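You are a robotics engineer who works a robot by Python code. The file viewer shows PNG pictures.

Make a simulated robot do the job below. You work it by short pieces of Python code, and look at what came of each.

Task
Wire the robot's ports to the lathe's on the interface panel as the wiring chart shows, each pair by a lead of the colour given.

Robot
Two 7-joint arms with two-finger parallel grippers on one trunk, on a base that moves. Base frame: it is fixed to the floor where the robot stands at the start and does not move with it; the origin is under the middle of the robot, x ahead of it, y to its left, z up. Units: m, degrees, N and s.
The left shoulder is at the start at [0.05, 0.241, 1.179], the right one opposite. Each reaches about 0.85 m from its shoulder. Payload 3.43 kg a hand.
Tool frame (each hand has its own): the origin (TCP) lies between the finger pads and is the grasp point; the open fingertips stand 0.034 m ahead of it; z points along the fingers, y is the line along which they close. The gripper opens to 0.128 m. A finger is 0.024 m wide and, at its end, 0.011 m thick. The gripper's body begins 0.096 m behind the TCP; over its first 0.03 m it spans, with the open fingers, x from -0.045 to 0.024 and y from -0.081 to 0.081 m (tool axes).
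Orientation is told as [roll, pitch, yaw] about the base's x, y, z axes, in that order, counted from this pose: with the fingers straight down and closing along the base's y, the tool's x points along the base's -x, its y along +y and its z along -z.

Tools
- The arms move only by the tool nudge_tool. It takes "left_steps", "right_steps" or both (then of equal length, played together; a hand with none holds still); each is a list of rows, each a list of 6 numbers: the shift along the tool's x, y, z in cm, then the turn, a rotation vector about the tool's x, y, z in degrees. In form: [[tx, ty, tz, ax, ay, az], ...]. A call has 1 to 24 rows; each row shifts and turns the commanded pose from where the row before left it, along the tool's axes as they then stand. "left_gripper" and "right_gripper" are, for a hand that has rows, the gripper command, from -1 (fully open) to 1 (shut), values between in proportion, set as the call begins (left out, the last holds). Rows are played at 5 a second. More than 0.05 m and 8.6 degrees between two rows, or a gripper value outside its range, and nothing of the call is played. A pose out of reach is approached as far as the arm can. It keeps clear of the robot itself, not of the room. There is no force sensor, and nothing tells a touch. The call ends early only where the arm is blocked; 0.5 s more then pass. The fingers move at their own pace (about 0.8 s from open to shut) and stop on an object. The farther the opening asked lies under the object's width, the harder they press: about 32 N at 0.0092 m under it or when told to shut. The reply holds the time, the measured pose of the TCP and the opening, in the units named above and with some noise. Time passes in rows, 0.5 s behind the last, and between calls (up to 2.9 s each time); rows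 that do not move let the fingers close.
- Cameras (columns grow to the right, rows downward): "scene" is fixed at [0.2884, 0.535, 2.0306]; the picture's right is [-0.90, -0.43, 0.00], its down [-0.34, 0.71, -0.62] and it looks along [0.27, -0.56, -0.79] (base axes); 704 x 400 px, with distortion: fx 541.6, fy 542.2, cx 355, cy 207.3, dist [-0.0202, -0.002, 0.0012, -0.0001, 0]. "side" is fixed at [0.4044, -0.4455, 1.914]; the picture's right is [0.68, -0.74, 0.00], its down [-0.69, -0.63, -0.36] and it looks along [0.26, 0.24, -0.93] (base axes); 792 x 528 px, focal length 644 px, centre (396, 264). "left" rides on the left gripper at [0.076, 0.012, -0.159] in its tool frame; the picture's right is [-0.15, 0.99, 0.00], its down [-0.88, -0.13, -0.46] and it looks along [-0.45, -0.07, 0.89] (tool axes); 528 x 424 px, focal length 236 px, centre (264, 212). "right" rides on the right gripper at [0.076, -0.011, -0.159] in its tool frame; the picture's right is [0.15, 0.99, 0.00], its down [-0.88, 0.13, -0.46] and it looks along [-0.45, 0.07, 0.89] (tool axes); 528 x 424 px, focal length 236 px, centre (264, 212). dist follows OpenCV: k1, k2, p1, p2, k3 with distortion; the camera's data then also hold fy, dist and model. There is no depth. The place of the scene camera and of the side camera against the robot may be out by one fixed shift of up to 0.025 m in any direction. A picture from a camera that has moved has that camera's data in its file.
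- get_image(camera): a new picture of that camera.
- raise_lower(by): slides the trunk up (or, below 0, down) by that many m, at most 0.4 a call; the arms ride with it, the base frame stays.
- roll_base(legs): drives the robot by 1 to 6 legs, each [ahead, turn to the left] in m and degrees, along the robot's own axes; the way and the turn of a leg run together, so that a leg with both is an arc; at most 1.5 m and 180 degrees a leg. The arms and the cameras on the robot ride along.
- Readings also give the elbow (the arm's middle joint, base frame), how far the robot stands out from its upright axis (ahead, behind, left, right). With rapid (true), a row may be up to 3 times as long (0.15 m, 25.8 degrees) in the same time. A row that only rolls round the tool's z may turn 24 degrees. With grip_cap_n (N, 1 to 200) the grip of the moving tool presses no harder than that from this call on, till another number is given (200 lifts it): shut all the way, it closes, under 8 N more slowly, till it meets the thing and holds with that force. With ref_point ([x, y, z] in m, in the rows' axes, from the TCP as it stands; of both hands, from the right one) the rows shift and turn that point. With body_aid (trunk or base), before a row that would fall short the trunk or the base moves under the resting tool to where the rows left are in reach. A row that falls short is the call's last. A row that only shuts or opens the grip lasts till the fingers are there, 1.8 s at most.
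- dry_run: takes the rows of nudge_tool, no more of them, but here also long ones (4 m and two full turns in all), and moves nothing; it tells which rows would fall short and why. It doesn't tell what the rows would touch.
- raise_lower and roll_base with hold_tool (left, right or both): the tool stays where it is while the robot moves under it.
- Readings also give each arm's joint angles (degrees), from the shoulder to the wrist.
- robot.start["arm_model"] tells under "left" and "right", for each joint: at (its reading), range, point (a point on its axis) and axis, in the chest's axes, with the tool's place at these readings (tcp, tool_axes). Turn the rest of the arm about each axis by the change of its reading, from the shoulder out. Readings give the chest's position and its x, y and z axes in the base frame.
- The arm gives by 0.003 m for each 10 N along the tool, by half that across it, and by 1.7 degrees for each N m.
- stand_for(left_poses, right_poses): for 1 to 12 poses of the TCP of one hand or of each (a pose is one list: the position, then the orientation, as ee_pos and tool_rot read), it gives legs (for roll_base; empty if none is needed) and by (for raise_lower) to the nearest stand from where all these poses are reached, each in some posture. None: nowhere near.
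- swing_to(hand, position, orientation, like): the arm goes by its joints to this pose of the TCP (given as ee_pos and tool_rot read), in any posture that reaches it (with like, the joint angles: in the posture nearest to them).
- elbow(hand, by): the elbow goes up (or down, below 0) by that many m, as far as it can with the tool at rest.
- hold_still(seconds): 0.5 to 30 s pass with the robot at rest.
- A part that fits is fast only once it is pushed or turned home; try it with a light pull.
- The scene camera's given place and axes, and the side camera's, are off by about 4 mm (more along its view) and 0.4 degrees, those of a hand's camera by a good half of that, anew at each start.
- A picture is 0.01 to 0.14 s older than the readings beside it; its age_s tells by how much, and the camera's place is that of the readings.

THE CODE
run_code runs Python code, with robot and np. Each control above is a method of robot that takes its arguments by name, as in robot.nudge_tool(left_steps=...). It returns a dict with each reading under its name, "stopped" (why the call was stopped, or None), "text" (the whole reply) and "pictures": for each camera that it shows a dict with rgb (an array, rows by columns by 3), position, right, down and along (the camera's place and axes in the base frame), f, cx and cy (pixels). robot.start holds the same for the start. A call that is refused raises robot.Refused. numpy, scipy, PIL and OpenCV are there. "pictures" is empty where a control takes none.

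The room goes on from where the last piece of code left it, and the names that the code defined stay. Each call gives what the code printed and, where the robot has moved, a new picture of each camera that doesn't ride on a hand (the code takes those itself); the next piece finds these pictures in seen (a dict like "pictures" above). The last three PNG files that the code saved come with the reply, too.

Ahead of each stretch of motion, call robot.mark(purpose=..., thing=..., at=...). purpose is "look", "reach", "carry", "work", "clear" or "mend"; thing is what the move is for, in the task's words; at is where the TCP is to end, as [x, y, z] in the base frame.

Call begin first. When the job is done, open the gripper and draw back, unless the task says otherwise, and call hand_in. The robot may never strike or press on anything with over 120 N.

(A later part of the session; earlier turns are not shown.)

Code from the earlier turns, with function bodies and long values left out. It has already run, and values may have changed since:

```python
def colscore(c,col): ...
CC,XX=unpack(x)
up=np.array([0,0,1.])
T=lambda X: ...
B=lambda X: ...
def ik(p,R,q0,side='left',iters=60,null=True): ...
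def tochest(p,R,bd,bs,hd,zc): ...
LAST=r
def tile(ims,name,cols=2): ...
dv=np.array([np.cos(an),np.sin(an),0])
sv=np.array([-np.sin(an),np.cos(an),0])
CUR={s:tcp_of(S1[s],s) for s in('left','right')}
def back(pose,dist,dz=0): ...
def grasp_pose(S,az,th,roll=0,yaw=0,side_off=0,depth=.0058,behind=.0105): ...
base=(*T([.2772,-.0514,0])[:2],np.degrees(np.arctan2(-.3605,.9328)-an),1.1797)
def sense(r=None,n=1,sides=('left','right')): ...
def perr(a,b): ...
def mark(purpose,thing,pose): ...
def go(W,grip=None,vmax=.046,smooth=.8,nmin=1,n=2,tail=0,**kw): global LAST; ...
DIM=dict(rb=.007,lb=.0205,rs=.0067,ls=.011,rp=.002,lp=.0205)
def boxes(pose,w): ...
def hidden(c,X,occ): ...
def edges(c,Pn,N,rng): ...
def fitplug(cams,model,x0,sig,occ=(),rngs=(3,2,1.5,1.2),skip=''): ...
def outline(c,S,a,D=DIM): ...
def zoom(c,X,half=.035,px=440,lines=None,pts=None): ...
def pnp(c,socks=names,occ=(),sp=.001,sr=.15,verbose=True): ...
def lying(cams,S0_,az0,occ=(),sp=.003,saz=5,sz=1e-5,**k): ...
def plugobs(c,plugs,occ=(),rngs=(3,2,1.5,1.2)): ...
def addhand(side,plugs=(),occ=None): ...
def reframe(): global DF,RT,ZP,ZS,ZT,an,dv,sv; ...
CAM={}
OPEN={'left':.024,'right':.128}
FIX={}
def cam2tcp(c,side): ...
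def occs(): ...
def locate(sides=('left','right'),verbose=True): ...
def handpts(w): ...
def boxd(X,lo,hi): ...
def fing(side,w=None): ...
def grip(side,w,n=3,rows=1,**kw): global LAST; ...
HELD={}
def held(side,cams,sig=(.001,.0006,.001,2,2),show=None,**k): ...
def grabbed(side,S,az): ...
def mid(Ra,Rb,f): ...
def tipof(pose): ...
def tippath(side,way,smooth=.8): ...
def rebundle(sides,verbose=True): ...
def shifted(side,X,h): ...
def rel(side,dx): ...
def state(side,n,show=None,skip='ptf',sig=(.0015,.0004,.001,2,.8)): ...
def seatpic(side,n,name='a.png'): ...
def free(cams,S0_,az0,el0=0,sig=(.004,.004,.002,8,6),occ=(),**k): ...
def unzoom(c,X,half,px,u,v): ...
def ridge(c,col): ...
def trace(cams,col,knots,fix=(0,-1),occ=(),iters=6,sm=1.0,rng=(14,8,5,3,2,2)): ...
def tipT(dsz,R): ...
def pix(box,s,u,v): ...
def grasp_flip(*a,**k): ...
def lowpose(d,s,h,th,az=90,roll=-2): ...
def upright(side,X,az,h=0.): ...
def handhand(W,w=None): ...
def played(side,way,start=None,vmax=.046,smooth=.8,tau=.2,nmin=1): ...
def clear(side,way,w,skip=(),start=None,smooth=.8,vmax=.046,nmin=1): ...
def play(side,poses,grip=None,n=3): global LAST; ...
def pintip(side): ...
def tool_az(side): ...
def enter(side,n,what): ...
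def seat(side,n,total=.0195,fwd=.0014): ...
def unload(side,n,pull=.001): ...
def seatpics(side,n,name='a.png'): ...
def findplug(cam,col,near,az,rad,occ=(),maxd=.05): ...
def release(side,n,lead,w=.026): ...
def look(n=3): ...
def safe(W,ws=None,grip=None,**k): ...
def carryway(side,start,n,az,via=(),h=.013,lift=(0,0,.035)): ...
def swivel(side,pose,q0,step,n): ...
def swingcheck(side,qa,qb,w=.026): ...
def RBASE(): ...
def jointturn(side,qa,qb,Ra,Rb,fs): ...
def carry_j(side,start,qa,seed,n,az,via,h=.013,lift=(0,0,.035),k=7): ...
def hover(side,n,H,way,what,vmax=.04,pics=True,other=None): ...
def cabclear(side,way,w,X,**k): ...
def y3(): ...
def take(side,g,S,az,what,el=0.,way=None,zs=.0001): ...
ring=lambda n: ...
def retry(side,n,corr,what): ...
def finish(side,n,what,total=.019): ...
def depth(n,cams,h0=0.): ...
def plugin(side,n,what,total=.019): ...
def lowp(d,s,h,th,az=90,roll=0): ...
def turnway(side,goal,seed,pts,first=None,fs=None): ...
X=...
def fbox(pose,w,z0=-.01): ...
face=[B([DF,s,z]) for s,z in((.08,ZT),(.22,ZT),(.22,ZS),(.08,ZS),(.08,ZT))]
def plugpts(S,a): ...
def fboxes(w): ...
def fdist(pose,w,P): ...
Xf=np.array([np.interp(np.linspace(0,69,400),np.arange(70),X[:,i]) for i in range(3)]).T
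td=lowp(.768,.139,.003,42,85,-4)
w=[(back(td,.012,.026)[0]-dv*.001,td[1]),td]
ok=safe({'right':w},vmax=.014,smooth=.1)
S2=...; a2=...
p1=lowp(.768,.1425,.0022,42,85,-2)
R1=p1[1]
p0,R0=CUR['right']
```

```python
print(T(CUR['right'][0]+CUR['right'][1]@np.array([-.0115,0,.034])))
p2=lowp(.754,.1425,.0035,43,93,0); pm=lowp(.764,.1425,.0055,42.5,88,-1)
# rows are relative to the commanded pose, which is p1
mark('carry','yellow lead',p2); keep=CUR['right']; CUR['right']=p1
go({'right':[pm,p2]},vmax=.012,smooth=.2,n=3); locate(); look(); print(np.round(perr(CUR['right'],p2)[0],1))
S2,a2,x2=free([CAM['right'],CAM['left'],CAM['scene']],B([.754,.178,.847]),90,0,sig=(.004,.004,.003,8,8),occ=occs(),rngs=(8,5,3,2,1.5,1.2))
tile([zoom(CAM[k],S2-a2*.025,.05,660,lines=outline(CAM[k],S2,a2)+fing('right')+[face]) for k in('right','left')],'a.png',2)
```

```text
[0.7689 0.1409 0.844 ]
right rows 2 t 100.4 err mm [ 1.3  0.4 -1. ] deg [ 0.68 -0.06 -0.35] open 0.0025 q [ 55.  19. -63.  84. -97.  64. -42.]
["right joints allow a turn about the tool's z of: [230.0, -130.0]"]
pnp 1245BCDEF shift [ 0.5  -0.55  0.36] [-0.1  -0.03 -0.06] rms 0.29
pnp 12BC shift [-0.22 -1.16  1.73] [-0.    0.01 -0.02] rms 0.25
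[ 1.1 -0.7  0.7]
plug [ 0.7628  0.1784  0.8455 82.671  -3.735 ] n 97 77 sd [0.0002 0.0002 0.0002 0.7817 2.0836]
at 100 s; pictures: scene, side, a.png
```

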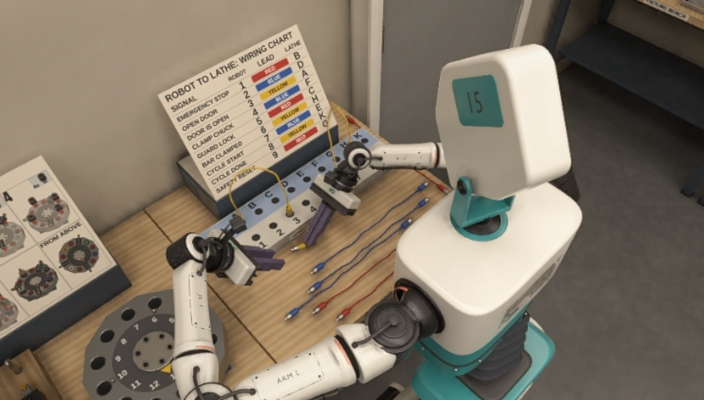

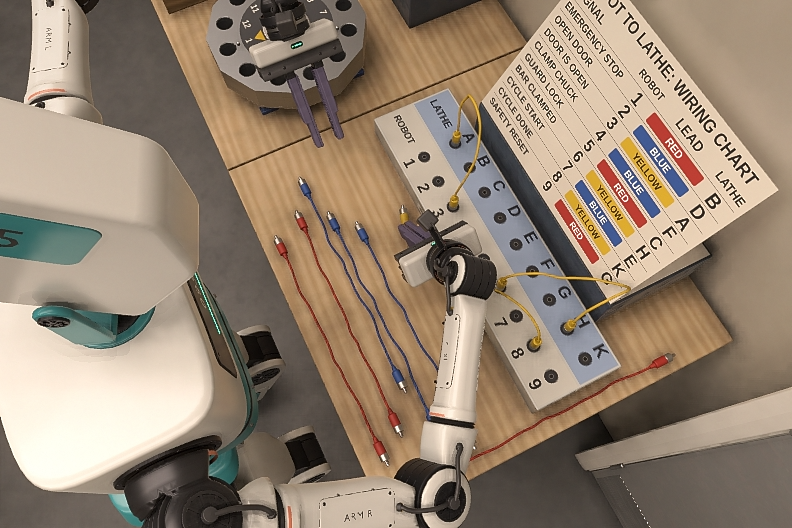

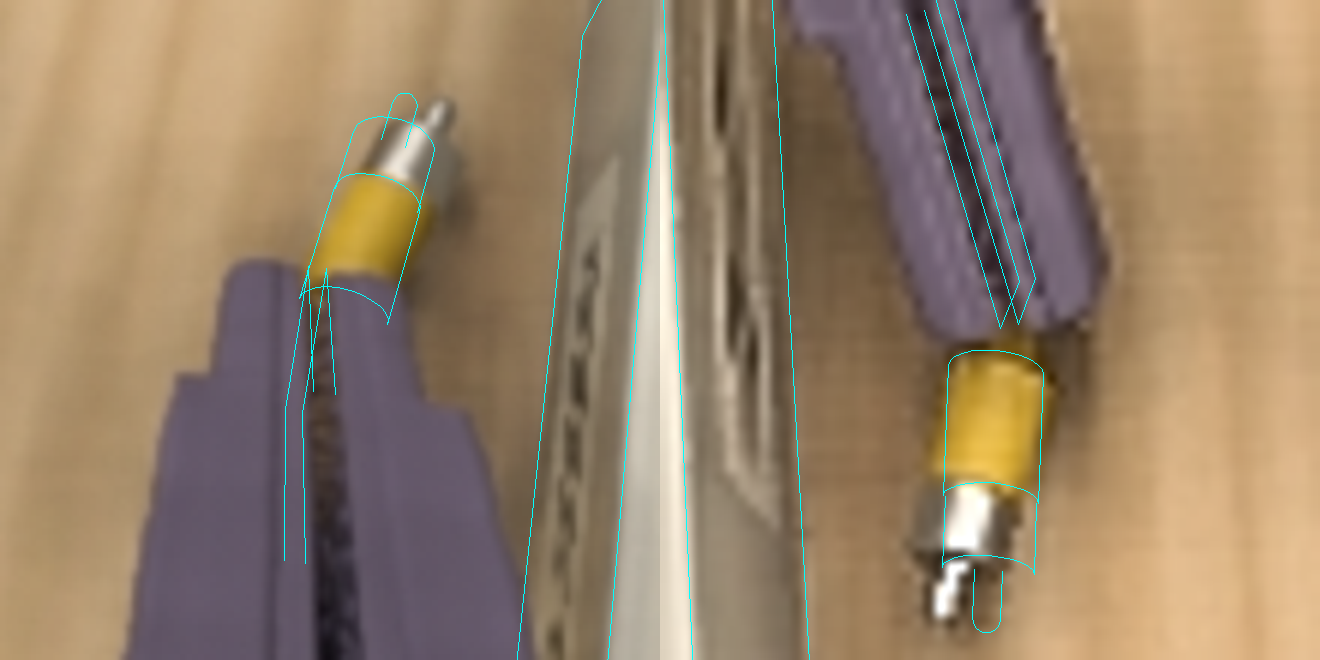

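```python
S2,a2,x2=free([CAM['right'],CAM['left']],B([.7635,.178,.846]),69,-4,sig=(.003,.003,.002,5,4),occ=occs())
mark('reach','yellow lead',grasp_pose(S2,x2[3],45,depth=.0054))
grip('right',.025); locate(); look()
S2,a2,x2=free([CAM['right'],CAM['left']],S2,x2[3],-2,sig=(.003,.003,.002,5,4),occ=occs(),rngs=(6,4,3,2,1.5,1.2))
tile([zoom(CAM[k],S2-a2*.025,.05,660,lines=outline(CAM[k],S2,a2)+fing('right')+[face]) for k in('right','left')],'a.png',2)
```

```text
plug [ 0.7654  0.1782  0.8457 71.367  -1.7177] n 80 68 sd [0.0001 0.0002 0.0003 0.439  1.3601]
t 100.9 open 0.0245 None
pnp 1245BCDEF shift [ 0.68 -0.22  0.25] [-0.1  -0.08  0.02] rms 0.27
pnp 12BC shift [ 1.23 -1.07  1.27] [-0.01 -0.1  -0.04] rms 0.19
plug [ 0.7627  0.1815  0.8456 89.3801 -5.6766] n 85 79 sd [0.0001 0.0001 0.0002 0.403  1.0582]
at 101 s; pictures: scene, side, a.png
```

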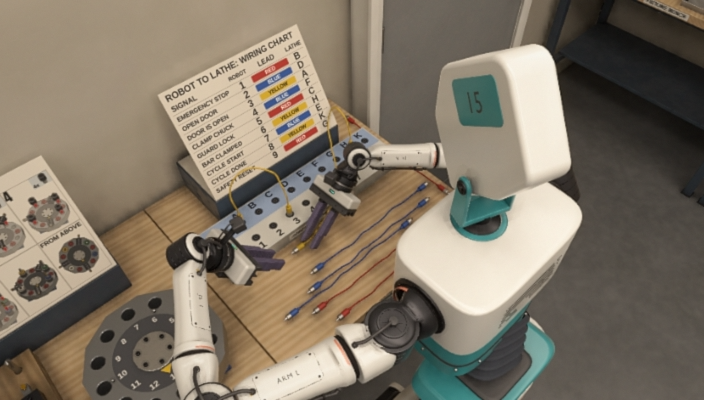

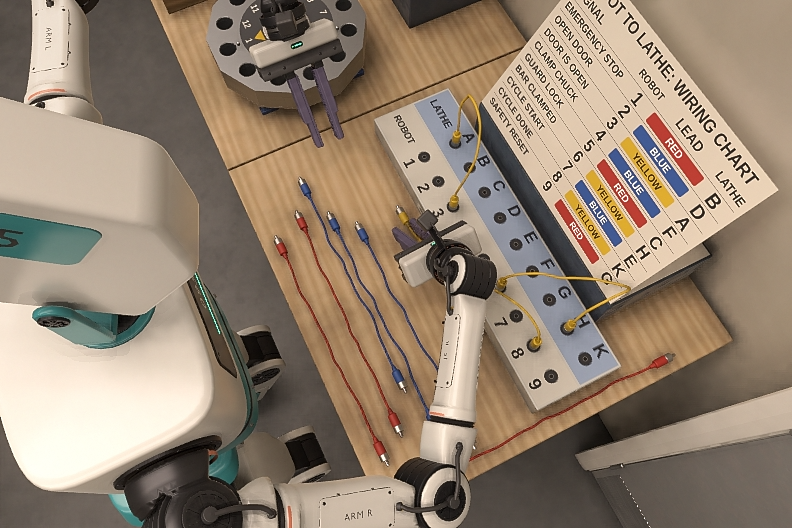

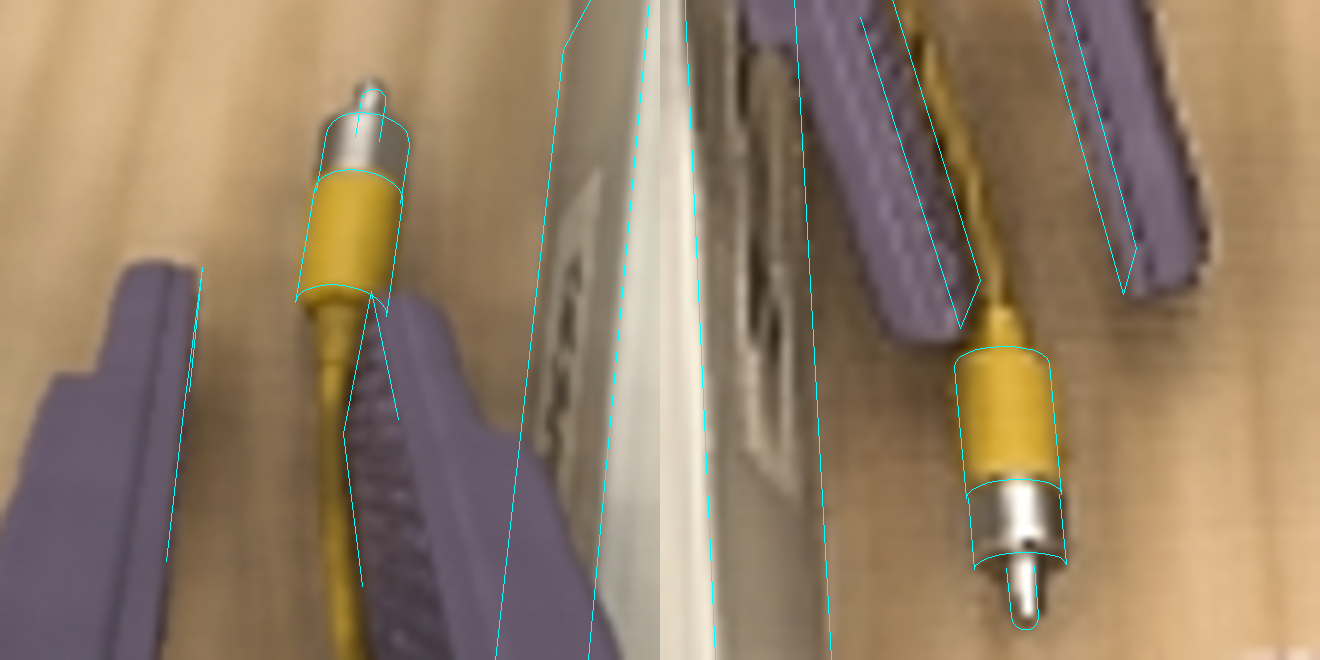

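```python
S2=B([.7627,.1815,.8465]); g=grasp_pose(S2,88,45,side_off=.002,depth=.0054)
pa=lowp(.7625,.146,.0035,43.5,90,0)
safe({'right':[pa,g]},vmax=.014,smooth=.1)
mark('reach','yellow lead',g)
go({'right':[pa]},vmax=.014,smooth=.1,n=2); locate(verbose=False)
S2,a2,x2=free([CAM['right'],CAM['left']],S2,89,-4,sig=(.003,.003,.001,5,3),occ=occs(),rngs=(6,4,3,2,1.5,1.2))
rear=CUR['right'][1].T@(S2-a2*.0205-CUR['right'][0]); print('rear in tool',rear)
if abs(rear[1])<.0042 and abs(x2[3]-89)<8 and x2[0]<.7665:
    S2[2]=.8465; g=grasp_pose(S2,min(x2[3],88),45,side_off=.0005,depth=.0054); o=clear('right',[g],OPEN['right'],vmax=.014,smooth=.1)
    if o['panel'][0]>.0012: print(take('right',g,S2,x2[3],'yellow lead',el=-3,zs=.0005))
else:
    tile([zoom(CAM[k],S2-a2*.025,.05,660,lines=outline(CAM[k],S2,a2)+fing('right')+[face]) for k in('right','left')],'a.png',2)
```

```text
clear mm {'table': (1.6, 8.0, 'finger'), 'panel': (2.7, 8.0, 'finger')}
hand to hand 157
rows 4 every row is in reach
right rows 1 t 101.8 err mm [-1.   1.4 -0.7] deg [0.12 0.13 0.17] open 0.0245 q [ 55.  18. -64.  84. -99.  63. -39.]
["right joints allow a turn about the tool's z of: [230.0, -130.0]"]
plug [ 0.763   0.1812  0.8462 95.6715 -3.639 ] n 86 78 sd [0.0001 0.0001 0.0002 0.399  1.1875]
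rear in tool [0.0028 0.0028 0.0411]
clear mm {'table': (1.6, 6.0, 'finger'), 'panel': (3.6, 0.0, 'finger')}
right rows 2 t 102.5 err mm [ 0.4  1.2 -0.9] deg [-0.35 -0.12 -0.19] open 0.0245 q [  55.   15.  -65.   83. -102.   60.  -35.]
["right joints allow a turn about the tool's z of: [230.0, -130.0]"]
vis err [-0.   0.3  0.8] [-0.36 -0.13 -0.27] 4
plug [ 0.7631  0.1809  0.8464 96.0734 -2.9949] n 39 35 sd [0.0001 0.0002 0.0005 0.3821 0.2907]
plug in tool [-0.001  -0.0006  0.0379] depth mm 4.6
t 103.3 open 0.0134 None
held: change [-0.61  0.46  0.07 -0.08  0.37] sd [0.23 0.2  0.39 0.61 0.39] n 26 24 S [-0.0014  0.0005  0.0376] pitch 47.7 ay 0.006
True
at 103 s; pictures: scene, side, a.png
```

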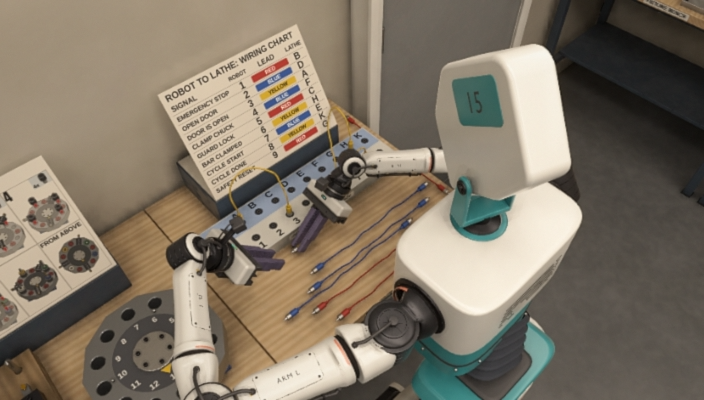

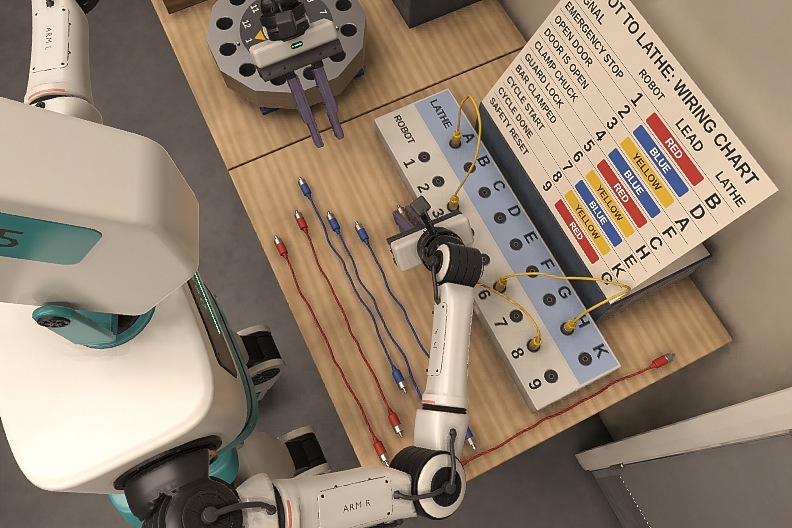

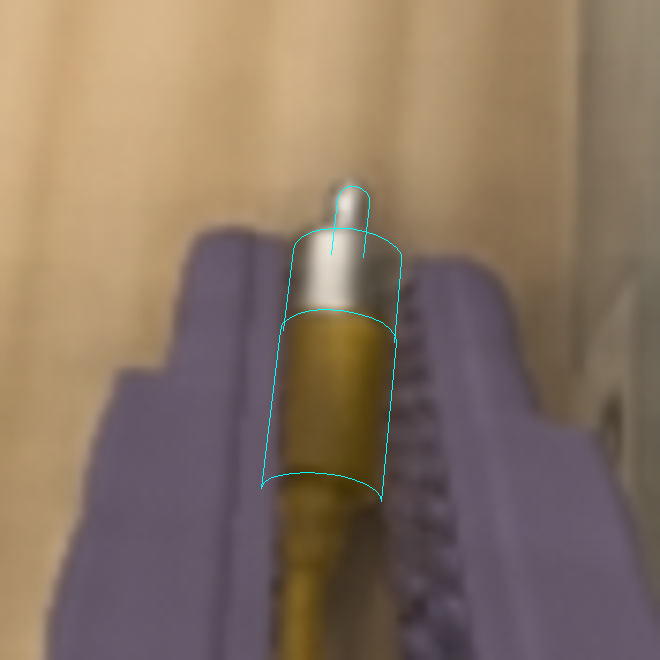

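```python
qa=np.array(LAST['right_joint angles']); print(robot.start['arm_model']['right'].keys() if isinstance(robot.start['arm_model']['right'],dict) else '')
am=robot.start['arm_model']['right']; print([j['range'] for j in am['joints']] if 'joints' in am else am)
for az in(-15,0,15,30):
    H=upright('right',XX['K'],az,.013)
    for seed in([84,54,-94,106,-129,51,-128],[115,22,-135,112,-135,42,-80],qa):
        qb,e,m=ik(*tochest(*H,*base),np.array(seed,float),'right',null=False); print(az,np.round(qb),round(e,4),np.round(m,1))
```

```text
dict_keys(['at', 'range', 'point', 'axis', 'slides', 'tcp', 'tool_axes'])
{'at': [-24.94, 129.86, 38.67, 101.77, -53.81, 89.12, -146.67], 'range': [[-66.0, 170.0], [-23.0, 147.0], [-147.0, 147.0], [2.0, 144.0], [-164.0, 164.0], [-115.0, 115.0], [-172.0, 172.0]], 'point': [[0.05, -0.1768, 0.0], [0.05, -0.2412, 0.0], [0.0751, -0.3125, 0.0541], [0.152, -0.4711, 0.1823], [0.2412, -0.4318, 0.1926], [0.4118, -0.3199, 0.1895], [0.4118, -0.3199, 0.1345]], 'axis': [[0.0, -1.0, 0.0], [-0.9067, 0.0, 0.4217], [0.2703, -0.7676, 0.5812], [-0.3138, 0.5005, 0.8069], [0.8359, 0.5487, -0.0152], [-0.5488, 0.836, -0.0001], [0.0002, 0.0, -1.0]], 'slides': [False, False, False, False, False, False, False], 'tcp': [0.4118, -0.3199, -0.0465], 'tool_axes': [[-1.0, 0.0008, -0.0002], [0.0008, 1.0, 0.0], [0.0002, 0.0, -1.0]]}
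-15 [  83.   45.  -92.  104. -139.   76.  -98.] 0.0 25.3
-15 [ 118.   32. -140.  104. -125.   52.  -75.] 0.0 7.4
-15 [  82.   45.  -90.  104. -139.   76.  -99.] 0.0 24.8
0 [  84.   53.  -93.  106. -134.   61. -114.] 0.0 29.6
0 [ 122.   37. -145.  106. -130.   38.  -86.] 0.0 1.6
0 [  77.   53.  -85.  106. -136.   64. -117.] 0.0 28.1
15 [  85.   59.  -95.  104. -123.   48. -137.] 0.0 35.5
15 [ 122.   44. -147.  104. -123.   24. -111.] 0.0 0.0
15 [  72.   58.  -78.  104. -125.   53. -142.] 0.0 30.4
30 [  87.   61.  -97.   97. -100.   39. -169.] 0.0 2.8
30 [ 139.   39. -147.  107. -164.   -3.  -74.] 0.314 0.0
30 [  69.   60.  -73.   97. -106.   48. -172.] 0.0011 0.0
at 103 s; pictures: none, as the robot has not moved
```

```python
w=carry_j('right',CUR['right'],qa,np.array([80,53,-88,106,-134,61,-114.]),'K',5,via=[(.745,.13,.945),(.745,-.02,.985),(.785,-.15,.99),(.85,-.205,.975)],h=.013,lift=(-.004,-.003,.045),k=9)
for p in w: print(np.round(T(tipof(p)),3),np.round(T(p[1][:,2]),2))
ok=safe({'right':w},vmax=.04)
```

```text
target joints [  81.   55.  -89.  106. -132.   58. -122.] 0.0
[0.76  0.176 0.895] [ 0.04  0.69 -0.72]
[0.747 0.135 0.94 ] [ 0.13  0.62 -0.77]
[0.745 0.077 0.959] [ 0.22  0.54 -0.81]
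[0.745 0.017 0.975] [ 0.31  0.46 -0.83]
[ 0.752 -0.043  0.986] [ 0.39  0.38 -0.84]
[ 0.77  -0.102  0.988] [ 0.47  0.3  -0.83]
[ 0.794 -0.158  0.988] [ 0.54  0.22 -0.81]
[ 0.841 -0.197  0.977] [ 0.6   0.15 -0.79]
[ 0.89  -0.198  0.947] [ 0.65  0.08 -0.75]
[ 0.902 -0.197  0.919] [ 0.67  0.05 -0.74]
clear mm {'table': (2.1, 0.0, 'finger'), 'panel': (9.4, 0.0, 'finger')}
hand to hand 148
rows 18 every row is in reach
at 103 s; pictures: scene, side
```

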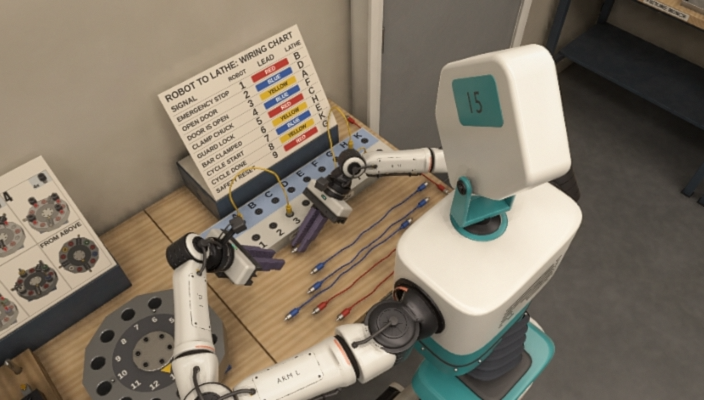

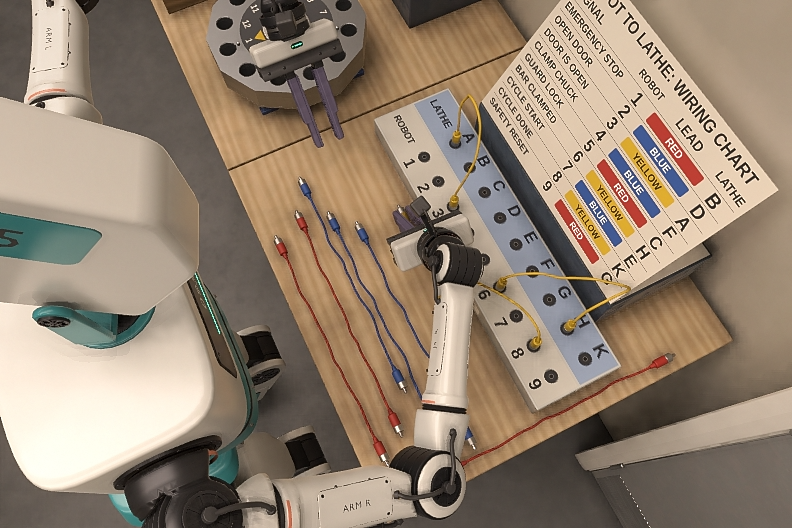

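```python
print(hover('right','K',w[-1],w,'yellow lead'))
```

```text
clear mm {'table': (2.1, 0.0, 'finger'), 'panel': (9.4, 0.0, 'finger')}
hand to hand 148
rows 18 every row is in reach
right rows 18 t 107.3 err mm [ 1.5  1.5 -2.5] deg [-0.25 -0.   -0.21] open 0.0134 q [  69.   54.  -74.  106. -135.   64. -127.]
["right joints allow a turn about the tool's z of: [340.0, -50.0]"]
pnp 12457BCDEFG shift [ 0.74 -0.16  0.33] [-0.09 -0.06  0.01] rms 0.29
pnp 79EFGK shift [-3.26 -0.28  0.1 ] [0.03 0.   0.01] rms 0.37
vis err [-1.8  1.2 -2.4]
held: change [ 0.12 -0.15  0.46  2.67 -0.42] sd [0.2  0.19 0.3  1.08 0.54] n 55 45 S [-0.0013  0.0003  0.0376] pitch 45.1 ay -0.001
tip [-2.73  0.52 10.53] axis [-0.046 -0.015 -0.999]
True
at 107 s; pictures: scene, side, a.png, b.png
```

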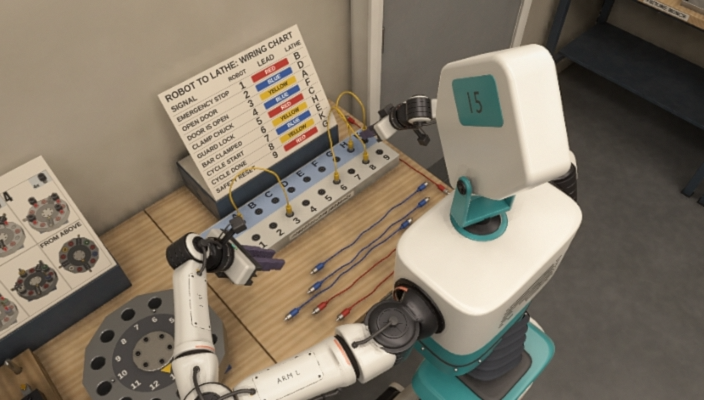

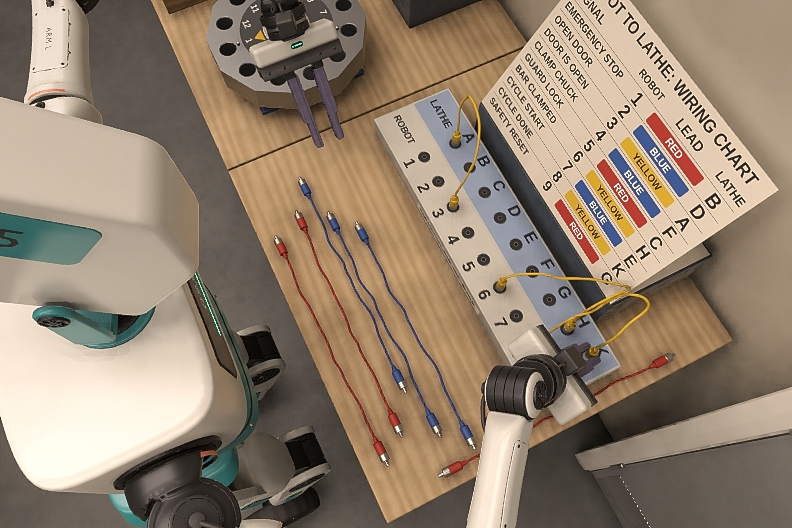

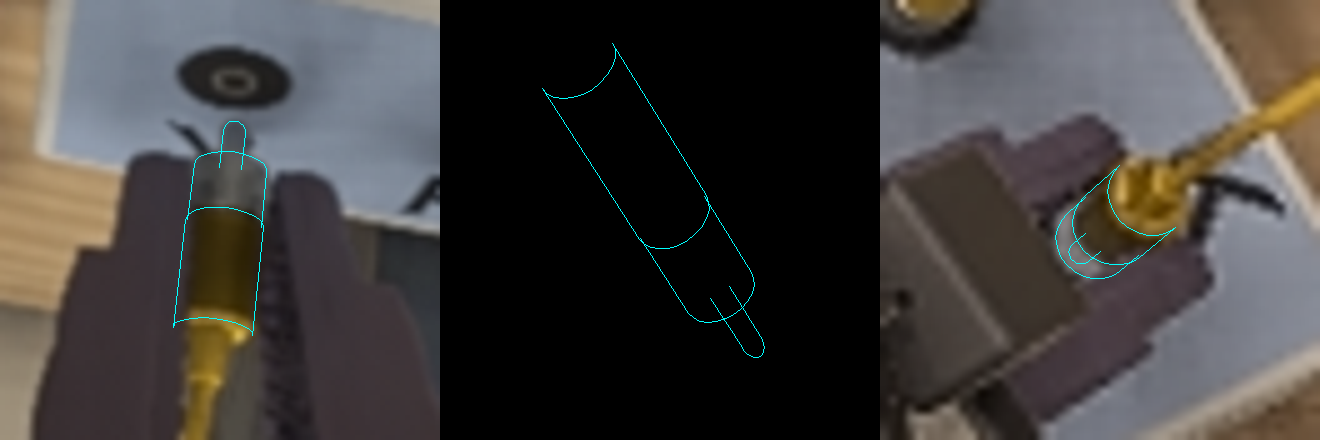

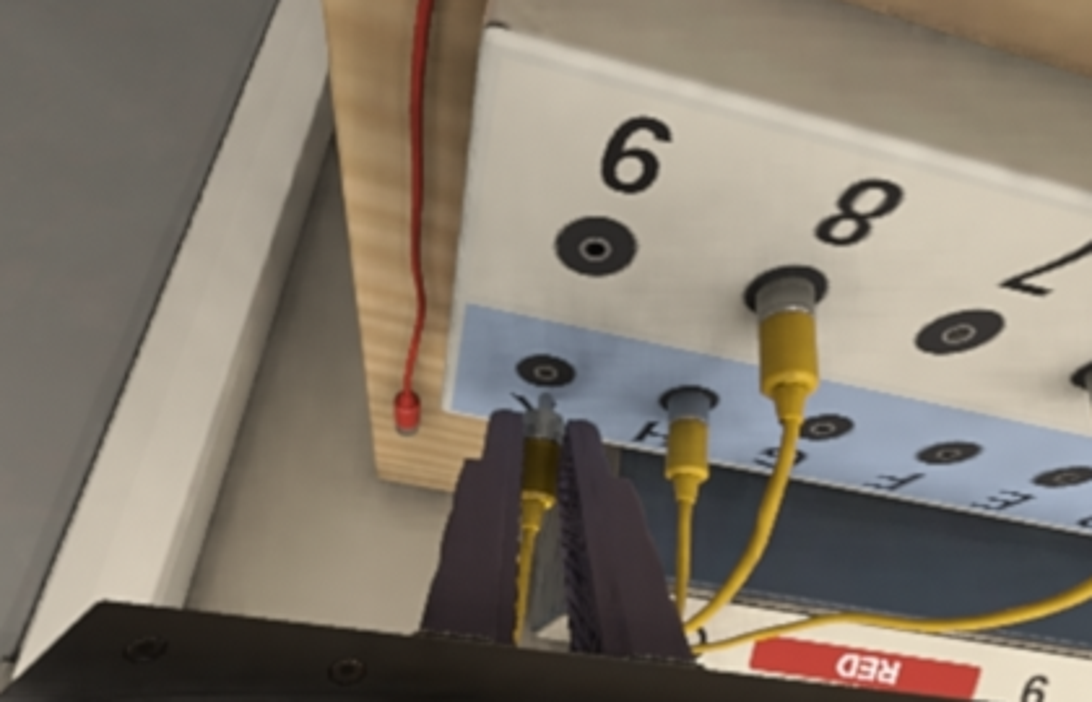

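```python
keepH=HELD['right']
for i in range(3):
    sense(None,6,sides=('right',)); locate(sides=('right',),verbose=False); look(8); HELD['right']=keepH
    S3,a3=held('right',[CAM['right'],CAM['side'],CAM['scene']],sig=(.0015,.0006,.0015,4,1),show='a.png'); print('tip',np.round(T(S3+a3*DIM['lp']-XX['K'])*1e3,2),'axis',np.round(T(a3),3))
depth('8',['right']); depth('H',['right'])
tile([zoom(CAM['side'],S3,.03,660),zoom(CAM['side'],S3,.03,660,lines=outline(CAM['side'],S3,a3)+fing('right'))],'b.png',2)
```

```text
held: change [-0.09 -0.08  0.    0.49 -0.58] sd [0.2  0.22 0.33 1.09 0.56] n 49 47 S [-0.0013  0.0001  0.0375] pitch 44.6 ay -0.011
tip [-2.96  0.1  10.65] axis [-0.053 -0.026 -0.998]
held: change [ 0.01 -0.1   0.08  0.47 -0.52] sd [0.2  0.21 0.33 1.08 0.55] n 49 46 S [-0.0013  0.0001  0.0376] pitch 44.6 ay -0.01
tip [-2.87  0.13 10.54] axis [-0.053 -0.025 -0.998]
held: change [-0.03 -0.14  0.05  0.34 -0.55] sd [0.21 0.22 0.33 1.14 0.56] n 49 47 S [-0.0013  0.0001  0.0376] pitch 44.7 ay -0.011
tip [-2.82  0.08 10.57] axis [-0.051 -0.025 -0.998]
gap under sleeve 8 [('right', 0.85, 0.2, 25, 22)]
gap under sleeve H [('right', 0.66, 0.19, 27, 20)]
at 107 s; pictures: a.png, b.png
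```

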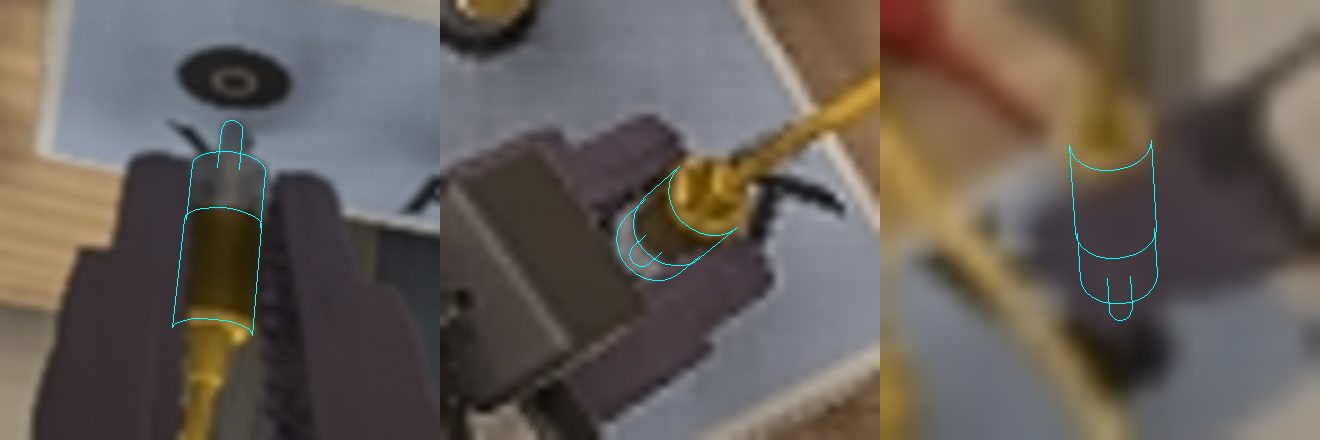

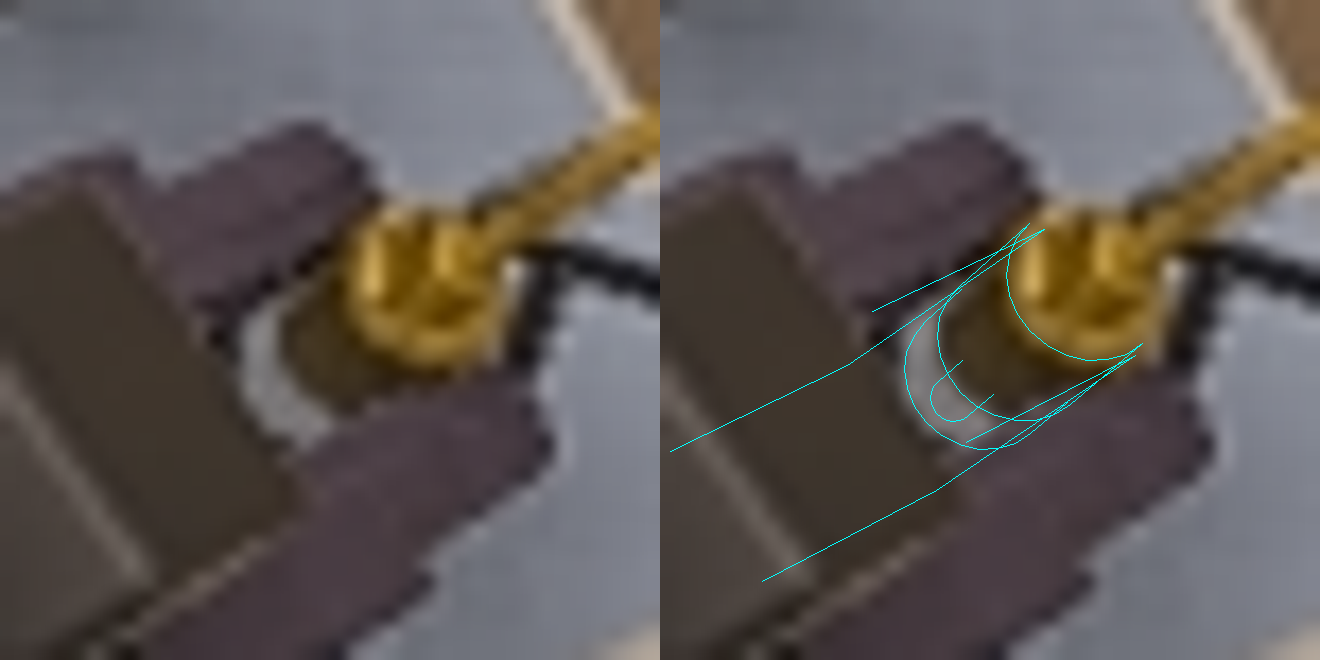

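```python
c=dict(CAM['right']); g_=c['rgb'].astype(float); c['rgb']=np.clip((g_-20)*1.9,0,255).astype(np.uint8)
tip=S3+a3*DIM['lp']
tile([zoom(c,tip,.022,660),zoom(c,tip,.022,660,lines=outline(c,S3,a3)+[[XX['K'],XX['K']+up*.03]]+ring('K') if isinstance(ring('K'),list) else outline(c,S3,a3)+[[XX['K'],XX['K']+up*.03],ring('K')])],'b.png',2)
```

```text
at 107 s; pictures: b.png
```

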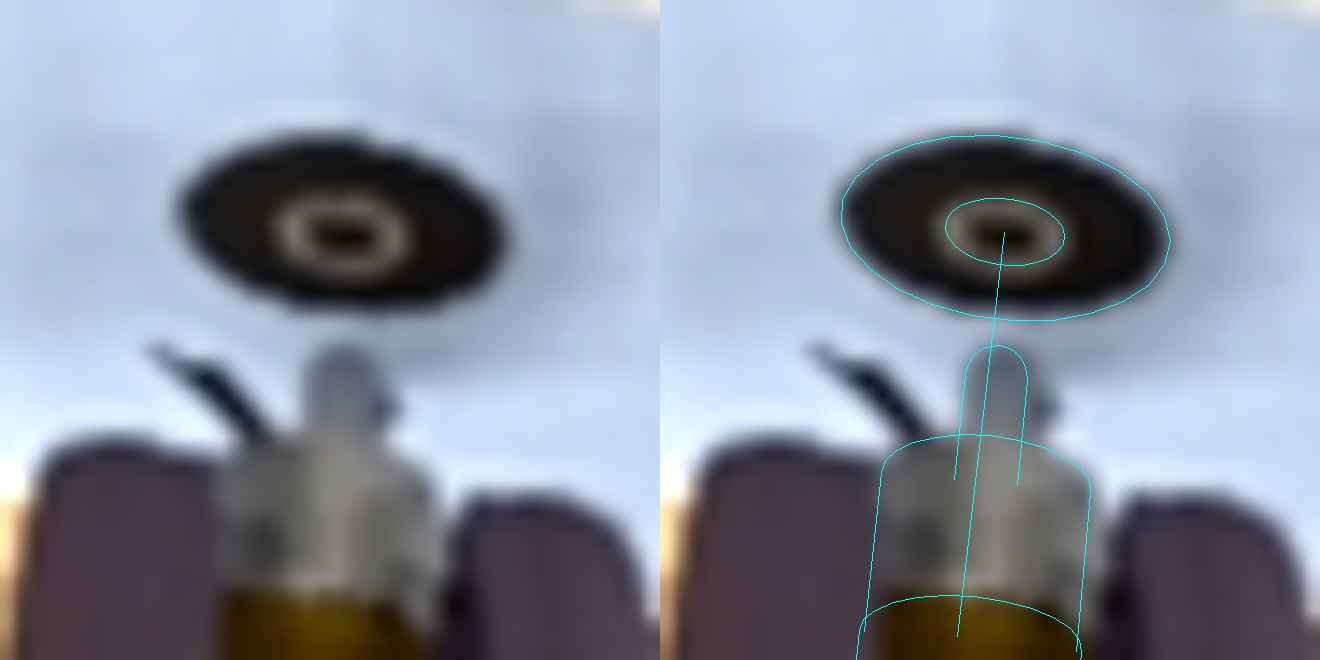

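```python
a_=np.array([np.cos(np.radians(44.9)),.002,np.sin(np.radians(44.9))]); a_/=np.linalg.norm(a_)
HELD['right']=(np.array([HELD['right'][0][0],.0003,HELD['right'][0][2]]),a_)
print(plugin('right','K','yellow lead'))
```

```text
lag mm [ 0.1 -0.3  2.2] deg [0.29 0.06 0.36] tip by hand pose [ 0.02  0.15 -1.8 ]
held: change [-0.19  0.17 -0.16  0.4   0.07] sd [0.18 0.17 0.29 1.11 0.61] n 44 38 S [-0.0013  0.0005  0.0373] pitch 44.5 ay 0.003
pin tip - port K [-0.37  0.33 -1.6 ] axis [-0.008  0.006 -1.   ]
lag mm [-1.7 -0.3  9.3] deg [ 0.24 -0.45  0.41] tip by hand pose [ 0.08  0.22 -9.46]
held: change [-0.2   0.17  0.16 -0.34  0.37] sd [0.19 0.19 0.29 0.94 0.58] n 33 27 S [-0.0016  0.0005  0.0376] pitch 45.2 ay 0.008
pin tip - port K [ 0.39  0.62 -9.25] axis [ 0.013  0.011 -1.   ]
gap under sleeve K [('right', 0.21, 0.16, 11, 9)]
after pull: lag mm [ 0.2 -0.2 -0.8] deg [0.28 0.23 0.45]
held: change [-0.09 -0.05 -0.19  0.11  0.28] sd [0.2  0.17 0.33 0.94 0.55] n 34 33 S [-0.0015  0.0005  0.0374] pitch 45.1 ay 0.013
pin tip - port K [ 0.01  0.68 -9.06] axis [-0.001  0.016 -1.   ]
gap under sleeve K [('right', 0.45, 0.15, 11, 9)]
True
at 110 s; pictures: scene, side, a.png
```

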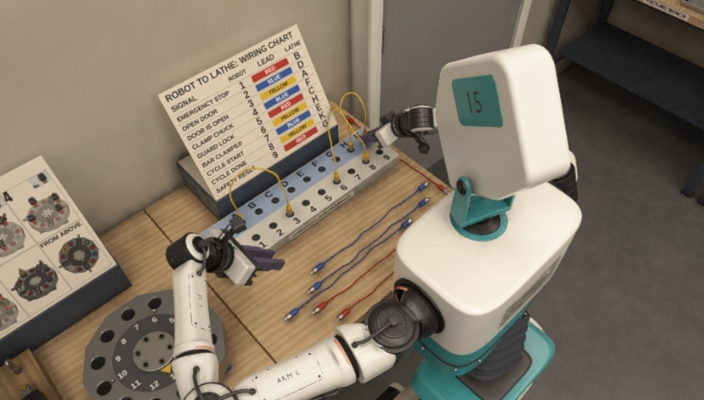

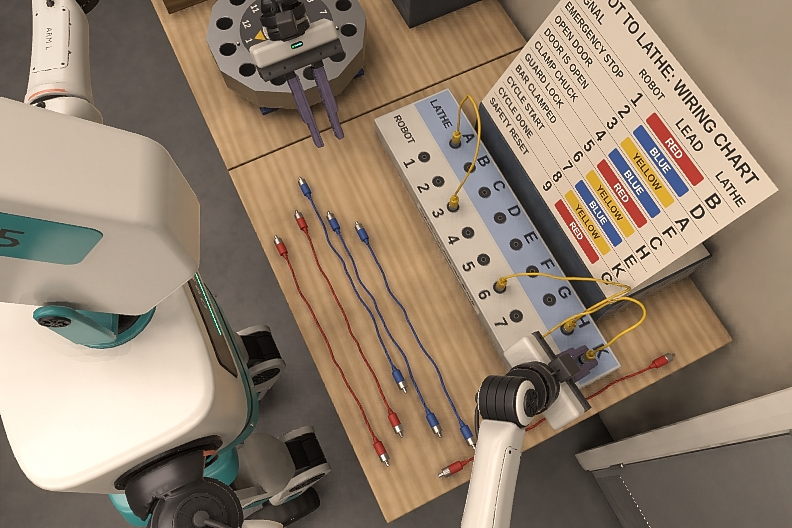

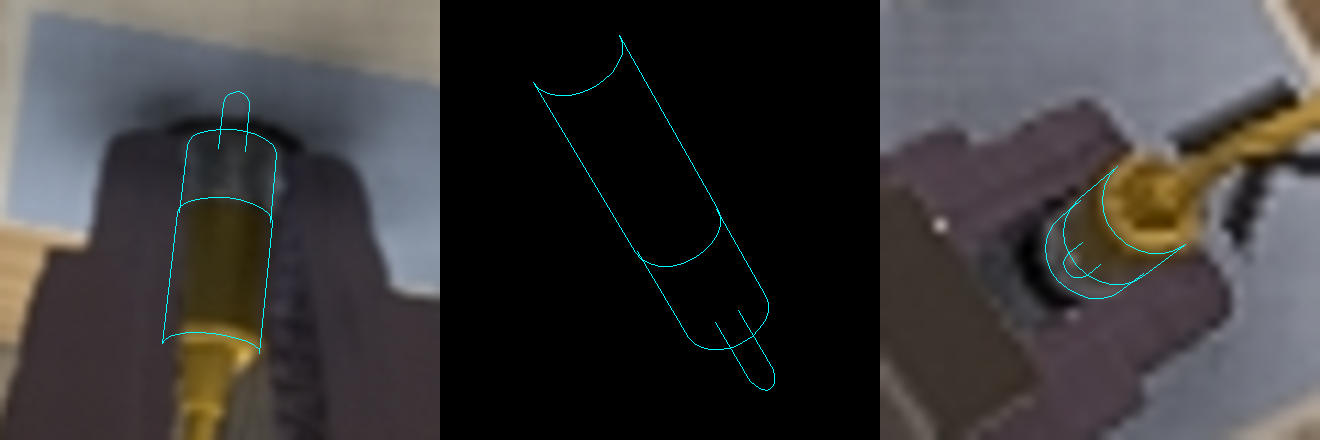

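```python
look(6); sense(None,3); locate(verbose=False)
A8K=trace([CAM['side'],CAM['scene'],CAM['right']],'Y' if False else 'yellow',[T(XX['8'])+[0,0,.05],[.855,-.142,.98],[.90,-.155,1.04],[.945,-.19,1.045],[.93,-.2,.98],T(XX['K'])+[0,0,.05]],occ=occs())
A6H=trace([CAM['side'],CAM['scene'],CAM['right']],'yellow',[T(XX['6'])+[0,0,.05],[.86,-.04,.98],[.91,-.08,1.03],[.95,-.14,1.04],[.93,-.145,.98],T(XX['H'])+[0,0,.05]],occ=occs())
print(np.round(A8K[::6],3)); print(np.round(A6H[::6],3))
SF,aF,xF=free([CAM['side'],CAM['scene'],CAM['right']],XX['R3F'],0,0,sig=(.004,.004,.0001,6,.3),occ=occs())
SN,aN,xN=free([CAM['side'],CAM['scene']],XX['R3N'],180,0,sig=(.004,.004,.0001,6,.3),occ=occs())
tile([zoom(CAM[k],B([.93,-.17,.96]),.2,660,lines=[list(B(A8K)),list(B(A6H))]+outline(CAM[k],SF,aF)) for k in('side','scene')],'a.png',2)
```

```text
Traceback (most recent call last):
  File "code90", line 2, in <module>
    A8K=trace([CAM['side'],CAM['scene'],CAM['right']],'Y' if False else 'yellow',[T(XX['8'])+[0,0,.05],[.855,-.142,.98],[.90,-.155,1.04],[.945,-.19,1.045],[.93,-.2,.98],T(XX['K'])+[0,0,.05]],occ=occs())
  File "code35", line 9, in trace
    M=CubicSpline(u,np.eye(len(K)))(t); M2=CubicSpline(u,np.eye(len(K)))(t,2); sc=[ridge(c,col) for c in cams]; K0=K.copy()
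                                                                                   ~~~~~^^^^^^^
  File "code35", line 5, in ridge
    s=colscore(c,col).astype(np.float32); return s
      ^^^^^^^^^^^^^^^^^^^^^^
AttributeError: 'NoneType' object has no attribute 'astype'
at 110 s; pictures: none, as the robot has not moved
```

```python
for col in('Y','y'):
    if colscore(CAM['side'],col) is not None: YC=col
print(YC)
A8K=trace([CAM['side'],CAM['scene'],CAM['right']],YC,[T(XX['8'])+[0,0,.05],[.855,-.142,.98],[.90,-.155,1.04],[.945,-.19,1.045],[.93,-.2,.98],T(XX['K'])+[0,0,.05]],occ=occs())
A6H=trace([CAM['side'],CAM['scene'],CAM['right']],YC,[T(XX['6'])+[0,0,.05],[.86,-.04,.98],[.91,-.08,1.03],[.95,-.14,1.04],[.93,-.145,.98],T(XX['H'])+[0,0,.05]],occ=occs())
print(np.round(A8K[::6],3)); print(np.round(A6H[::6],3))
SF,aF,xF=free([CAM['side'],CAM['scene'],CAM['right']],XX['R3F'],0,0,sig=(.004,.004,.0001,6,.3),occ=occs())
SN,aN,xN=free([CAM['side'],CAM['scene']],XX['R3N'],180,0,sig=(.004,.004,.0001,6,.3),occ=occs())
tile([zoom(CAM[k],B([.93,-.17,.96]),.2,660,lines=[list(B(A8K)),list(B(A6H))]+outline(CAM[k],SF,aF)) for k in('side','scene')],'a.png',2)
```

```text
y
length 0.409 seen [54, 25, 18]
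length 0.352 seen [68, 29, 10]
[[ 0.845 -0.14   0.933]
 [ 0.839 -0.139  0.906]
 [ 0.85  -0.14   0.934]
 [ 0.872 -0.144  0.988]
 [ 0.9   -0.151  1.043]
 [ 0.927 -0.16   1.069]
 [ 0.949 -0.17   1.059]
 [ 0.961 -0.18   1.041]
 [ 0.96  -0.189  1.038]
 [ 0.95  -0.195  1.038]
 [ 0.934 -0.198  1.023]
 [ 0.915 -0.198  0.975]]
[[ 0.842 -0.031  0.933]
 [ 0.855 -0.037  0.949]
 [ 0.876 -0.06   0.982]
 [ 0.901 -0.092  1.019]
 [ 0.926 -0.123  1.049]
 [ 0.945 -0.143  1.058]
 [ 0.956 -0.149  1.044]
 [ 0.957 -0.147  1.02 ]
 [ 0.949 -0.144  1.002]
 [ 0.933 -0.143  0.991]
 [ 0.918 -0.143  0.977]
 [ 0.908 -0.141  0.953]]
plug [ 1.0376 -0.2533  0.8461 -0.9034  0.0424] n 122 116 sd [0.0003 0.0001 0.0001 0.7803 0.2939]
plug [  0.632   -0.2511   0.8462 179.0949  -0.0423] n 84 78 sd [0.0002 0.0002 0.0001 1.0243 0.2975]
at 110 s; pictures: a.png
```

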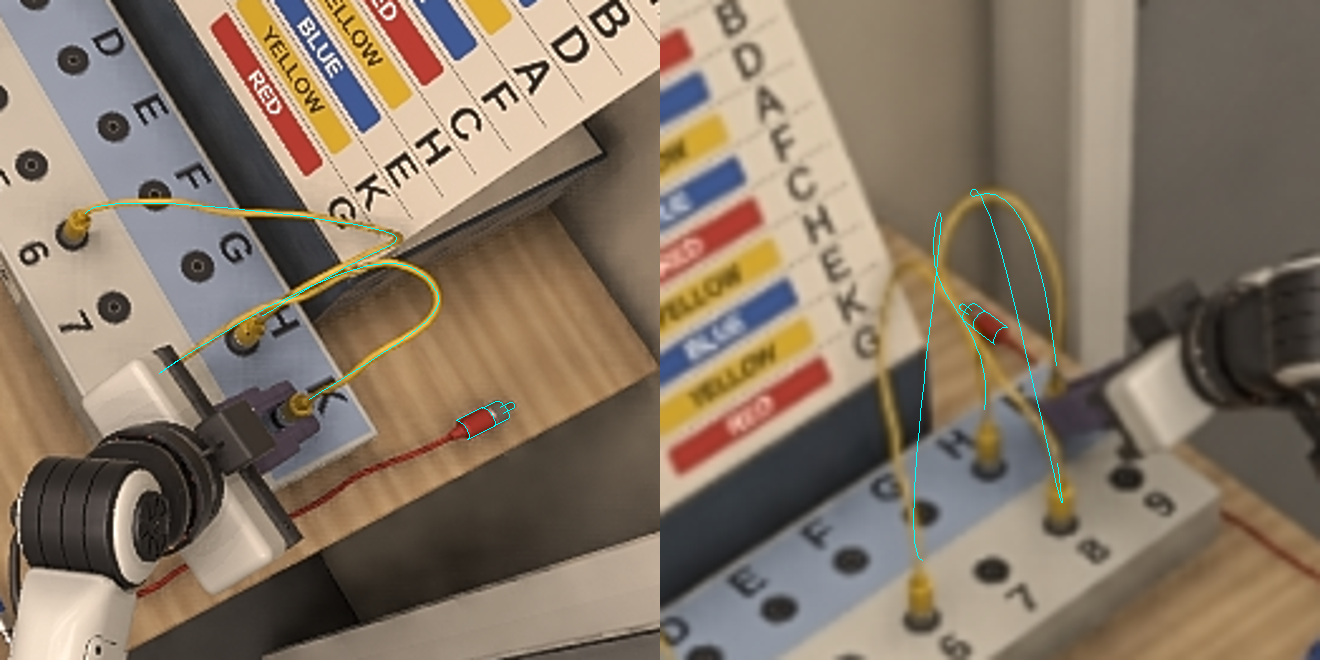

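```python
KC=np.array([T(XX['K'])+[0,0,.05],[.912,-.198,.965],[.925,-.198,1.0],[.94,-.198,1.03],[.955,-.19,1.05],[.955,-.17,1.055],[.93,-.15,1.04],[.89,-.145,1.0],[.86,-.141,.96],T(XX['8'])+[0,0,.05]])
def densify(K,n=120):
    u=np.r_[0,np.cumsum(np.linalg.norm(np.diff(K,axis=0),axis=1))]; t=np.linspace(0,u[-1],n); return np.array([np.interp(t,u,K[:,i]) for i in range(3)]).T
KC=densify(KC); FIX['K']='Y3'; kh=HELD.pop('right')
for yaw,th,roll in((15,45,0),(20,45,0),(25,45,0),(20,40,0),(15,42,6)):
    g=grasp_pose(SF,-1,th,roll=roll,yaw=yaw,depth=.0054); print(yaw,th,roll)
    L=(B(KC)-g[0])@g[1]; print(' cable',round(min(boxd(L,lo,hi).min() for _,lo,hi in boxes(None,.034))*1e3,1))
    H_,nf=handpts(.034); Q_=T(g[0]+H_@g[1].T); t=T(XX['K']); print(' plugK',round(np.hypot(np.maximum(np.hypot(Q_[:,0]-t[0],Q_[:,1]-t[1])-.007,0),np.maximum(Q_[:,2]-ZS-.05,0)).min()*1e3,1),'panel',round(boxd(Q_,(DF,-.232,.5),(DF+.157,.364,ZS)).min()*1e3,1))
    for seed in([75,30,-80,60,-110,30,0],[70,50,-74,60,-150,40,40],[70,40,-60,50,-30,-30,-40]):
        qb,e,m=ik(*tochest(*g,*base),np.array(seed,float),'right',null=False); print('  ',np.round(qb),round(e,4),np.round(m,1))
del FIX['K']; HELD['right']=kh
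```

```text
15 45 0
 cable 4.7
 plugK 6.2 panel 18.7
   [  70.   40.  -80.   59. -107.   35.    8.] 0.0 56.6
   [  69.   40.  -77.   59. -108.   36.    7.] 0.0 55.5
   [ 101.   28. -147.   59.  -18.    8.  -29.] 0.0517 0.0
20 45 0
 cable 13.0
 plugK 9.3 panel 19.1
   [ 70.  40. -78.  55. -97.  35.  -7.] 0.0 53.2
   [ 69.  40. -78.  55. -98.  35.  -7.] 0.0 53.2
   [  98.   29. -147.   55.   -8.   13.  -46.] 0.0029 0.0
25 45 0
 cable 20.9
 plugK 16.6 panel 21.1
   [ 70.  39. -77.  51. -87.  37. -21.] 0.0 48.9
   [ 69.  39. -76.  51. -88.  37. -21.] 0.0 48.9
   [  97.   30. -147.   51.    3.   19.  -61.] 0.0 0.0
20 40 0
 cable 11.1
 plugK 13.0 panel 24.7
   [ 72.  36. -79.  50. -95.  42.  -9.] 0.0 47.7
   [ 71.  36. -76.  50. -97.  42.  -9.] 0.0 47.7
   [  98.   27. -147.   50.  -19.   21.  -34.] 0.0001 0.0
15 42 6
 cable 18.3
 plugK 9.2 panel 26.5
   [ 70.  37. -77.  51. -94.  40.  -3.] 0.0 48.9
   [ 69.  37. -74.  51. -96.  40.  -4.] 0.0 48.9
   [  98.   28. -147.   51.  -11.   19.  -35.] 0.0002 0.0
at 110 s; pictures: none, as the robot has not moved
```

```python
release('right','K','Y3',w=.034)
g=grasp_pose(SF,-1,43,roll=3,yaw=22,depth=.0054); pre=back(g,.008,.035); pre=(pre[0]-sv*.004,pre[1])
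first=back(CUR['right'],.05,.005)
w=turnway('right',pre,np.array([70,39,-77,53,-95,38,-10.]),[(.865,-.245,.965),(.91,-.295,.965),(.975,-.295,.94)],first=first,fs=[.15,.5,.88])
ok=safe({'right':w},skip=('K',)); cabclear('right',w,.034,KC); o=clear('right',w,.034); depth('K',['right'])
```

```text
t 111.1 open 0.0335 None
right target joints [ 73.  41. -75.  54. -91.  44. -13.] 0.0
clear mm {'panel': (5.3, 0.0, 'finger'), 'plugH': (20.0, 0.0, 'finger')}
hand to hand 411
rows 23 every row is in reach
cable clear [23 25 33 35 41 44 44 49 58 69 79 85 82 78 78 78 76 74 44 22]
clear mm {'panel': (5.3, 0.0, 'finger'), 'plugH': (19.7, 0.0, 'finger'), 'plugK': (9.1, 0.0, 'finger')}
gap under sleeve K [('right', 0.8, 0.17, 27, 25)]
at 111 s; pictures: scene, side
```

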